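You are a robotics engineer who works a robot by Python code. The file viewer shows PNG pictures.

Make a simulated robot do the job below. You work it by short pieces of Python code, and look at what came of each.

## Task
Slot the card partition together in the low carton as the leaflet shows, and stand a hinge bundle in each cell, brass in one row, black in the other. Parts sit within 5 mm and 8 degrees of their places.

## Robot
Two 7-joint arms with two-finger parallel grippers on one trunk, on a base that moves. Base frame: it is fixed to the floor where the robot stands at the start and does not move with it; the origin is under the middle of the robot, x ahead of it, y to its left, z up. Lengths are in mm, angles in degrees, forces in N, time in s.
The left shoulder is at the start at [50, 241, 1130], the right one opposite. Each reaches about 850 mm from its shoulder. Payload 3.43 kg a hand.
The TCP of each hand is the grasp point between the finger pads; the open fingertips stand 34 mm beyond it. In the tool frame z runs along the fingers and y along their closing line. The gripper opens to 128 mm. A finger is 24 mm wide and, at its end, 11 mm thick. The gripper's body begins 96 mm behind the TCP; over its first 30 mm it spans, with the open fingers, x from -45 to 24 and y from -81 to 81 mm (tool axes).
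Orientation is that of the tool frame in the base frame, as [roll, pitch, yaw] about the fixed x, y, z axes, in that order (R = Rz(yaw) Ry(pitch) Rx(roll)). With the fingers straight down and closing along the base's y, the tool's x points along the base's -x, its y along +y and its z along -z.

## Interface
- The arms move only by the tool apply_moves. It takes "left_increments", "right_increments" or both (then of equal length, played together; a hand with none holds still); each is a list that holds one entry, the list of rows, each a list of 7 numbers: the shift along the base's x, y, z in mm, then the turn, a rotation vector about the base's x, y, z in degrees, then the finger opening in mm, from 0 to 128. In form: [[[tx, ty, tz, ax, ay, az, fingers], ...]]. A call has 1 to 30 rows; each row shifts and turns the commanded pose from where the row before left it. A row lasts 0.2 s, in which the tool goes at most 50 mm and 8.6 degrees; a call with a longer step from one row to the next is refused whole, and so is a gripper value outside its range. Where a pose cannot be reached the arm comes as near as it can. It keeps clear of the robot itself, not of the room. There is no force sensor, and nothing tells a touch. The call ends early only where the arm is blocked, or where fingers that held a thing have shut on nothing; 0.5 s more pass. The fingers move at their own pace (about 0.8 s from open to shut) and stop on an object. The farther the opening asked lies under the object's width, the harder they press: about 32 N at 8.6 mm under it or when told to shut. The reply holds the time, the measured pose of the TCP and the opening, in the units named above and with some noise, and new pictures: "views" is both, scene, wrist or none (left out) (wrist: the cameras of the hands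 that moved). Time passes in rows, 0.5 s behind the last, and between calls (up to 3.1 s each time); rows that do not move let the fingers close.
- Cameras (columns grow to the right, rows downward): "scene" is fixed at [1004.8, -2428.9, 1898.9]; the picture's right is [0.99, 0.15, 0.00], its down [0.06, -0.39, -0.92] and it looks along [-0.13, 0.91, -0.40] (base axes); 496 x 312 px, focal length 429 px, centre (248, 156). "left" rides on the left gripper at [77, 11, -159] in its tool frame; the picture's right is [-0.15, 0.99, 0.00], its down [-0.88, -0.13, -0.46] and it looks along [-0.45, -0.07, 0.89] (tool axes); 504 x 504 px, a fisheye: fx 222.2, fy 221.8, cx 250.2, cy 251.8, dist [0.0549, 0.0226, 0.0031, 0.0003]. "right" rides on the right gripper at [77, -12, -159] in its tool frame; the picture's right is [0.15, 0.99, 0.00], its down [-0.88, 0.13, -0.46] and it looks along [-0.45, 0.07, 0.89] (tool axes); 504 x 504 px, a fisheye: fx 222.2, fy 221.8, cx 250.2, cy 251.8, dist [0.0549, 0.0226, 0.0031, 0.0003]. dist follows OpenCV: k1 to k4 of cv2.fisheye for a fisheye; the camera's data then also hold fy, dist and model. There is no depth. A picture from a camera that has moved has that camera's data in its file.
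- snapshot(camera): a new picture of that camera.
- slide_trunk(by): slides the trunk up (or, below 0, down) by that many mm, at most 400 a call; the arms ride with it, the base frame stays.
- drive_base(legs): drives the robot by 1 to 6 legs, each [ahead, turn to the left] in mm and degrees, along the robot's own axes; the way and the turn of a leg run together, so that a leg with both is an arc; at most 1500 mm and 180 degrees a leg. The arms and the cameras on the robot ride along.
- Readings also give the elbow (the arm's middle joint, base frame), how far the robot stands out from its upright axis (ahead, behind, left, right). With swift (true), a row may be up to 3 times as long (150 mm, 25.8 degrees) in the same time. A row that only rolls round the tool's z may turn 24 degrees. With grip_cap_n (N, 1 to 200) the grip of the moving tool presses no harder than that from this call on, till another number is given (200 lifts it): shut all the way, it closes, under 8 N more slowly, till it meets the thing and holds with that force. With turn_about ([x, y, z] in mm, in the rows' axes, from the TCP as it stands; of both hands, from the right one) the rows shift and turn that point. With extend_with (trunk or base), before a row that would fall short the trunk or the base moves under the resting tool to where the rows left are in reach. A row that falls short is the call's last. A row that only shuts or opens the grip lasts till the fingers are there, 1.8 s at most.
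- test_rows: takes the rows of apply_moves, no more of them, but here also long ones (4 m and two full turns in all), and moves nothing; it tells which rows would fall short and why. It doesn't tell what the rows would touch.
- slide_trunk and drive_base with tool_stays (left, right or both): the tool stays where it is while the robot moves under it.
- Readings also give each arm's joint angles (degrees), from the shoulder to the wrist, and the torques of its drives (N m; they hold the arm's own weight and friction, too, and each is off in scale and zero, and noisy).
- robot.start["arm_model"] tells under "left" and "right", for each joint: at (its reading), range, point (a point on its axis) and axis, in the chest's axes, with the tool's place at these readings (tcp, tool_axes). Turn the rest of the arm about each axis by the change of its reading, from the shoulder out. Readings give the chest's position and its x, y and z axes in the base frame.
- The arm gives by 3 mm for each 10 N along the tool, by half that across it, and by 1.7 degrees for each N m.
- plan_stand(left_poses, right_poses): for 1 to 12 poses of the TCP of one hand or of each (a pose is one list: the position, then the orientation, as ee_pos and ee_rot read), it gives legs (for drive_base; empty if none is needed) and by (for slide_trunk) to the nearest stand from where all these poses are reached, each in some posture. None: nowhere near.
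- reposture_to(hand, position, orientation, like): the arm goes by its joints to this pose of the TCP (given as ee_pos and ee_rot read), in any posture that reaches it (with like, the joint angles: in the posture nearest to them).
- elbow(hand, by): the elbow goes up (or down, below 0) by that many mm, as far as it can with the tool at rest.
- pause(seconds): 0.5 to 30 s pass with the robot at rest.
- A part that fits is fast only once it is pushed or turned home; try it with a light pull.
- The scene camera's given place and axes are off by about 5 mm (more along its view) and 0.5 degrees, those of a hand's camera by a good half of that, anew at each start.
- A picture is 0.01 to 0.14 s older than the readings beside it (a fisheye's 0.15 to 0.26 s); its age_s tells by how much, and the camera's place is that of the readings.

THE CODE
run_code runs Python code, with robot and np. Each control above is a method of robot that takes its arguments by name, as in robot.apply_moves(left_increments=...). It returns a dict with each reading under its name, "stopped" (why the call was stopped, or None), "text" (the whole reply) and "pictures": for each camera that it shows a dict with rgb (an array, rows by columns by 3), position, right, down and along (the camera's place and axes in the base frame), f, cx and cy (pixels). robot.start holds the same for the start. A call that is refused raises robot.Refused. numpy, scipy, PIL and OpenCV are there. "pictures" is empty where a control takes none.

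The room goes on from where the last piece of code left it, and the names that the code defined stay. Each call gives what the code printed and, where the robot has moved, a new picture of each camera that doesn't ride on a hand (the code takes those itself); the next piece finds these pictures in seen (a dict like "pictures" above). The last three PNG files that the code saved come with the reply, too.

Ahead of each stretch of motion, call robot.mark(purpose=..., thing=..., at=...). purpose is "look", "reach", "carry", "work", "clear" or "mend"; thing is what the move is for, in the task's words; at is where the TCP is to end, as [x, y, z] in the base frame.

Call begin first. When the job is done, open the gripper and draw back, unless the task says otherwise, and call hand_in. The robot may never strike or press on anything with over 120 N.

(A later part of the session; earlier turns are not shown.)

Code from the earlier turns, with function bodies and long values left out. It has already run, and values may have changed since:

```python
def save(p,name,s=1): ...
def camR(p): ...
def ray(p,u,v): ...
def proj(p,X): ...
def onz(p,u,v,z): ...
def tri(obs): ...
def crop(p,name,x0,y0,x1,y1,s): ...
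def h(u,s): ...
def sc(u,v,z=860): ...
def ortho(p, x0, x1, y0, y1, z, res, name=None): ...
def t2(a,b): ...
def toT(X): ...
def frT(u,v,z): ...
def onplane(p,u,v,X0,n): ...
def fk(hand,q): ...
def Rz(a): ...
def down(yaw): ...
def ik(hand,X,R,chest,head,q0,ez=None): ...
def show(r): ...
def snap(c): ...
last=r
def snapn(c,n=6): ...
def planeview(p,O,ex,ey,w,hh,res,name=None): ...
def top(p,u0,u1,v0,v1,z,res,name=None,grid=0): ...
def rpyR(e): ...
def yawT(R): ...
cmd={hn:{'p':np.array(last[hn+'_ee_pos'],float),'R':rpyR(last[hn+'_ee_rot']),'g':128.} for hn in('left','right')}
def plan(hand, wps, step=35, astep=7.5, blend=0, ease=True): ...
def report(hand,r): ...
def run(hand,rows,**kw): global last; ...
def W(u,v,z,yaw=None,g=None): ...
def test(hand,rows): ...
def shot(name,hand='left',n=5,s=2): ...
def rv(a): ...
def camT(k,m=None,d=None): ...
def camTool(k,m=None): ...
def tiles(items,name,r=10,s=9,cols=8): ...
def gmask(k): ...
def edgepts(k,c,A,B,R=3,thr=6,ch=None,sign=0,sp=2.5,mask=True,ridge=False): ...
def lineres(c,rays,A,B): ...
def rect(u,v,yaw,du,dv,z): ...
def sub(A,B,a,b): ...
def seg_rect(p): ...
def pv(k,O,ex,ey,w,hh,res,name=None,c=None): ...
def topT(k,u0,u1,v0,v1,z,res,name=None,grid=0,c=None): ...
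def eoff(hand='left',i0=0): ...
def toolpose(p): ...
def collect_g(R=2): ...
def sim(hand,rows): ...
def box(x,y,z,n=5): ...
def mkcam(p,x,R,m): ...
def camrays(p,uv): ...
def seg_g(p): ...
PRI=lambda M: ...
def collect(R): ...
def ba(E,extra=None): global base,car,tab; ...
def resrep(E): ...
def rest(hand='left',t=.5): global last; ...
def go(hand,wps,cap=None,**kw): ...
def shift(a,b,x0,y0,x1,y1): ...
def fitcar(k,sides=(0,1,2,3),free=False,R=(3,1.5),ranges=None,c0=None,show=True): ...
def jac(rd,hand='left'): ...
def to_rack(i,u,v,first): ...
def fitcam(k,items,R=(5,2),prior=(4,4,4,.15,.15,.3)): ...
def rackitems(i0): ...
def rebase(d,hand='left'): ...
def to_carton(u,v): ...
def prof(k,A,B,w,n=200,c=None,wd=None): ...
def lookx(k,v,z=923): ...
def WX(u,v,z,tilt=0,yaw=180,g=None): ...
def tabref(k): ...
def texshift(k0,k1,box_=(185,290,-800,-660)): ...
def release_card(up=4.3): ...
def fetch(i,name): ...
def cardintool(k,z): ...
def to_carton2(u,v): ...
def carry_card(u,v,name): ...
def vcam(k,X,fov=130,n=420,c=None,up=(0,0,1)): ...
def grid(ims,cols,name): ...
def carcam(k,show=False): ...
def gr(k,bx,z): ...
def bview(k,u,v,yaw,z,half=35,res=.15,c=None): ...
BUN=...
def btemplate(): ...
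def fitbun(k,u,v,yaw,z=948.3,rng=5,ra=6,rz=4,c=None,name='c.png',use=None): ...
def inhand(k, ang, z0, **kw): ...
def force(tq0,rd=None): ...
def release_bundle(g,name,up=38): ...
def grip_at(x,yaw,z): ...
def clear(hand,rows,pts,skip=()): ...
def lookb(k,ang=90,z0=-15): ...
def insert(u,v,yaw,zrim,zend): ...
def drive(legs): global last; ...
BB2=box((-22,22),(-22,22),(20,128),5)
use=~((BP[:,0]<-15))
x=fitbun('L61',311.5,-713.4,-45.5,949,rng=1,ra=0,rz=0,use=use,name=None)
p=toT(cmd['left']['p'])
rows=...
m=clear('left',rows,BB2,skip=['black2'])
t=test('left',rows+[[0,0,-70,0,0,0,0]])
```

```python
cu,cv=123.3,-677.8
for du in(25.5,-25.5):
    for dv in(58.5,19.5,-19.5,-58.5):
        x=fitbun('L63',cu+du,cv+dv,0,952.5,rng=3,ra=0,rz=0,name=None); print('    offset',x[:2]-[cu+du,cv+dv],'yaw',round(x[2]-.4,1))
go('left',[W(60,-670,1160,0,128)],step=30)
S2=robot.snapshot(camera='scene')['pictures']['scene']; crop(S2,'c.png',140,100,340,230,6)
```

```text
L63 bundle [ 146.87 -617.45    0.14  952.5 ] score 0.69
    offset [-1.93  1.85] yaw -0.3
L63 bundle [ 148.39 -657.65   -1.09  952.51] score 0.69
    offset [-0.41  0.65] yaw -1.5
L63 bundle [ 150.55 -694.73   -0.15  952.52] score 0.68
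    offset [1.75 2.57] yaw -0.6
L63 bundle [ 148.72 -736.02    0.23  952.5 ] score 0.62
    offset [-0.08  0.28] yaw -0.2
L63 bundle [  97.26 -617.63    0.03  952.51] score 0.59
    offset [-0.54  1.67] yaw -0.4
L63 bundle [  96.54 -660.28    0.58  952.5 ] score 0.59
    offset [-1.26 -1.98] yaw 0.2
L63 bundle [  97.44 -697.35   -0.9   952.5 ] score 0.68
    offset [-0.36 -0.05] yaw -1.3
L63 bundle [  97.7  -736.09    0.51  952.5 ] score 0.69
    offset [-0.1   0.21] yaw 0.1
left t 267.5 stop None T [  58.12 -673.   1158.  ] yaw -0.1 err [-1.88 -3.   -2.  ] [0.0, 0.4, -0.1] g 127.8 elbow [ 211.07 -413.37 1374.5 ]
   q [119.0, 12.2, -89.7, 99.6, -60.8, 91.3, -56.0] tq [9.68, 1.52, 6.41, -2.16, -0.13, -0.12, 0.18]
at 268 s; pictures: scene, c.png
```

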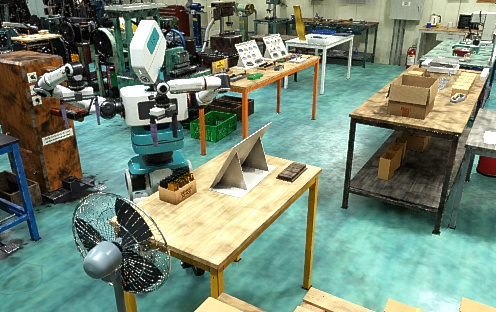

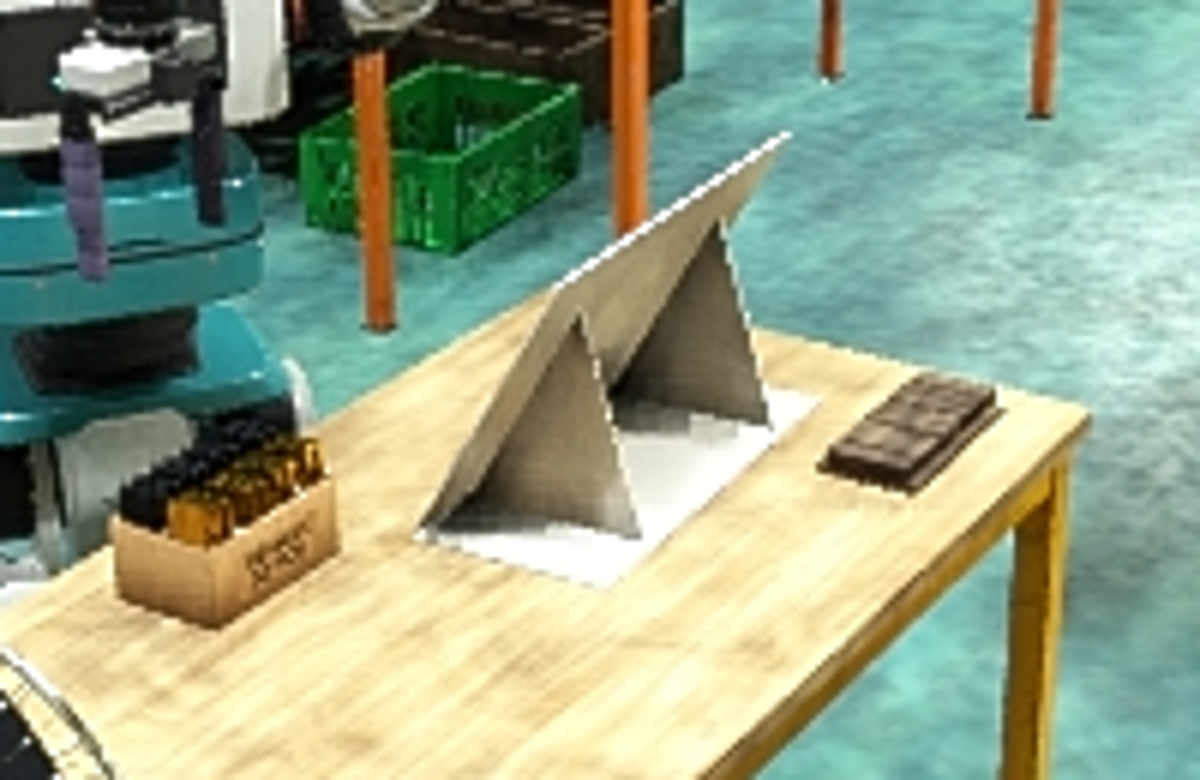

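Request:
hand_in()

```text
Handed in.
```

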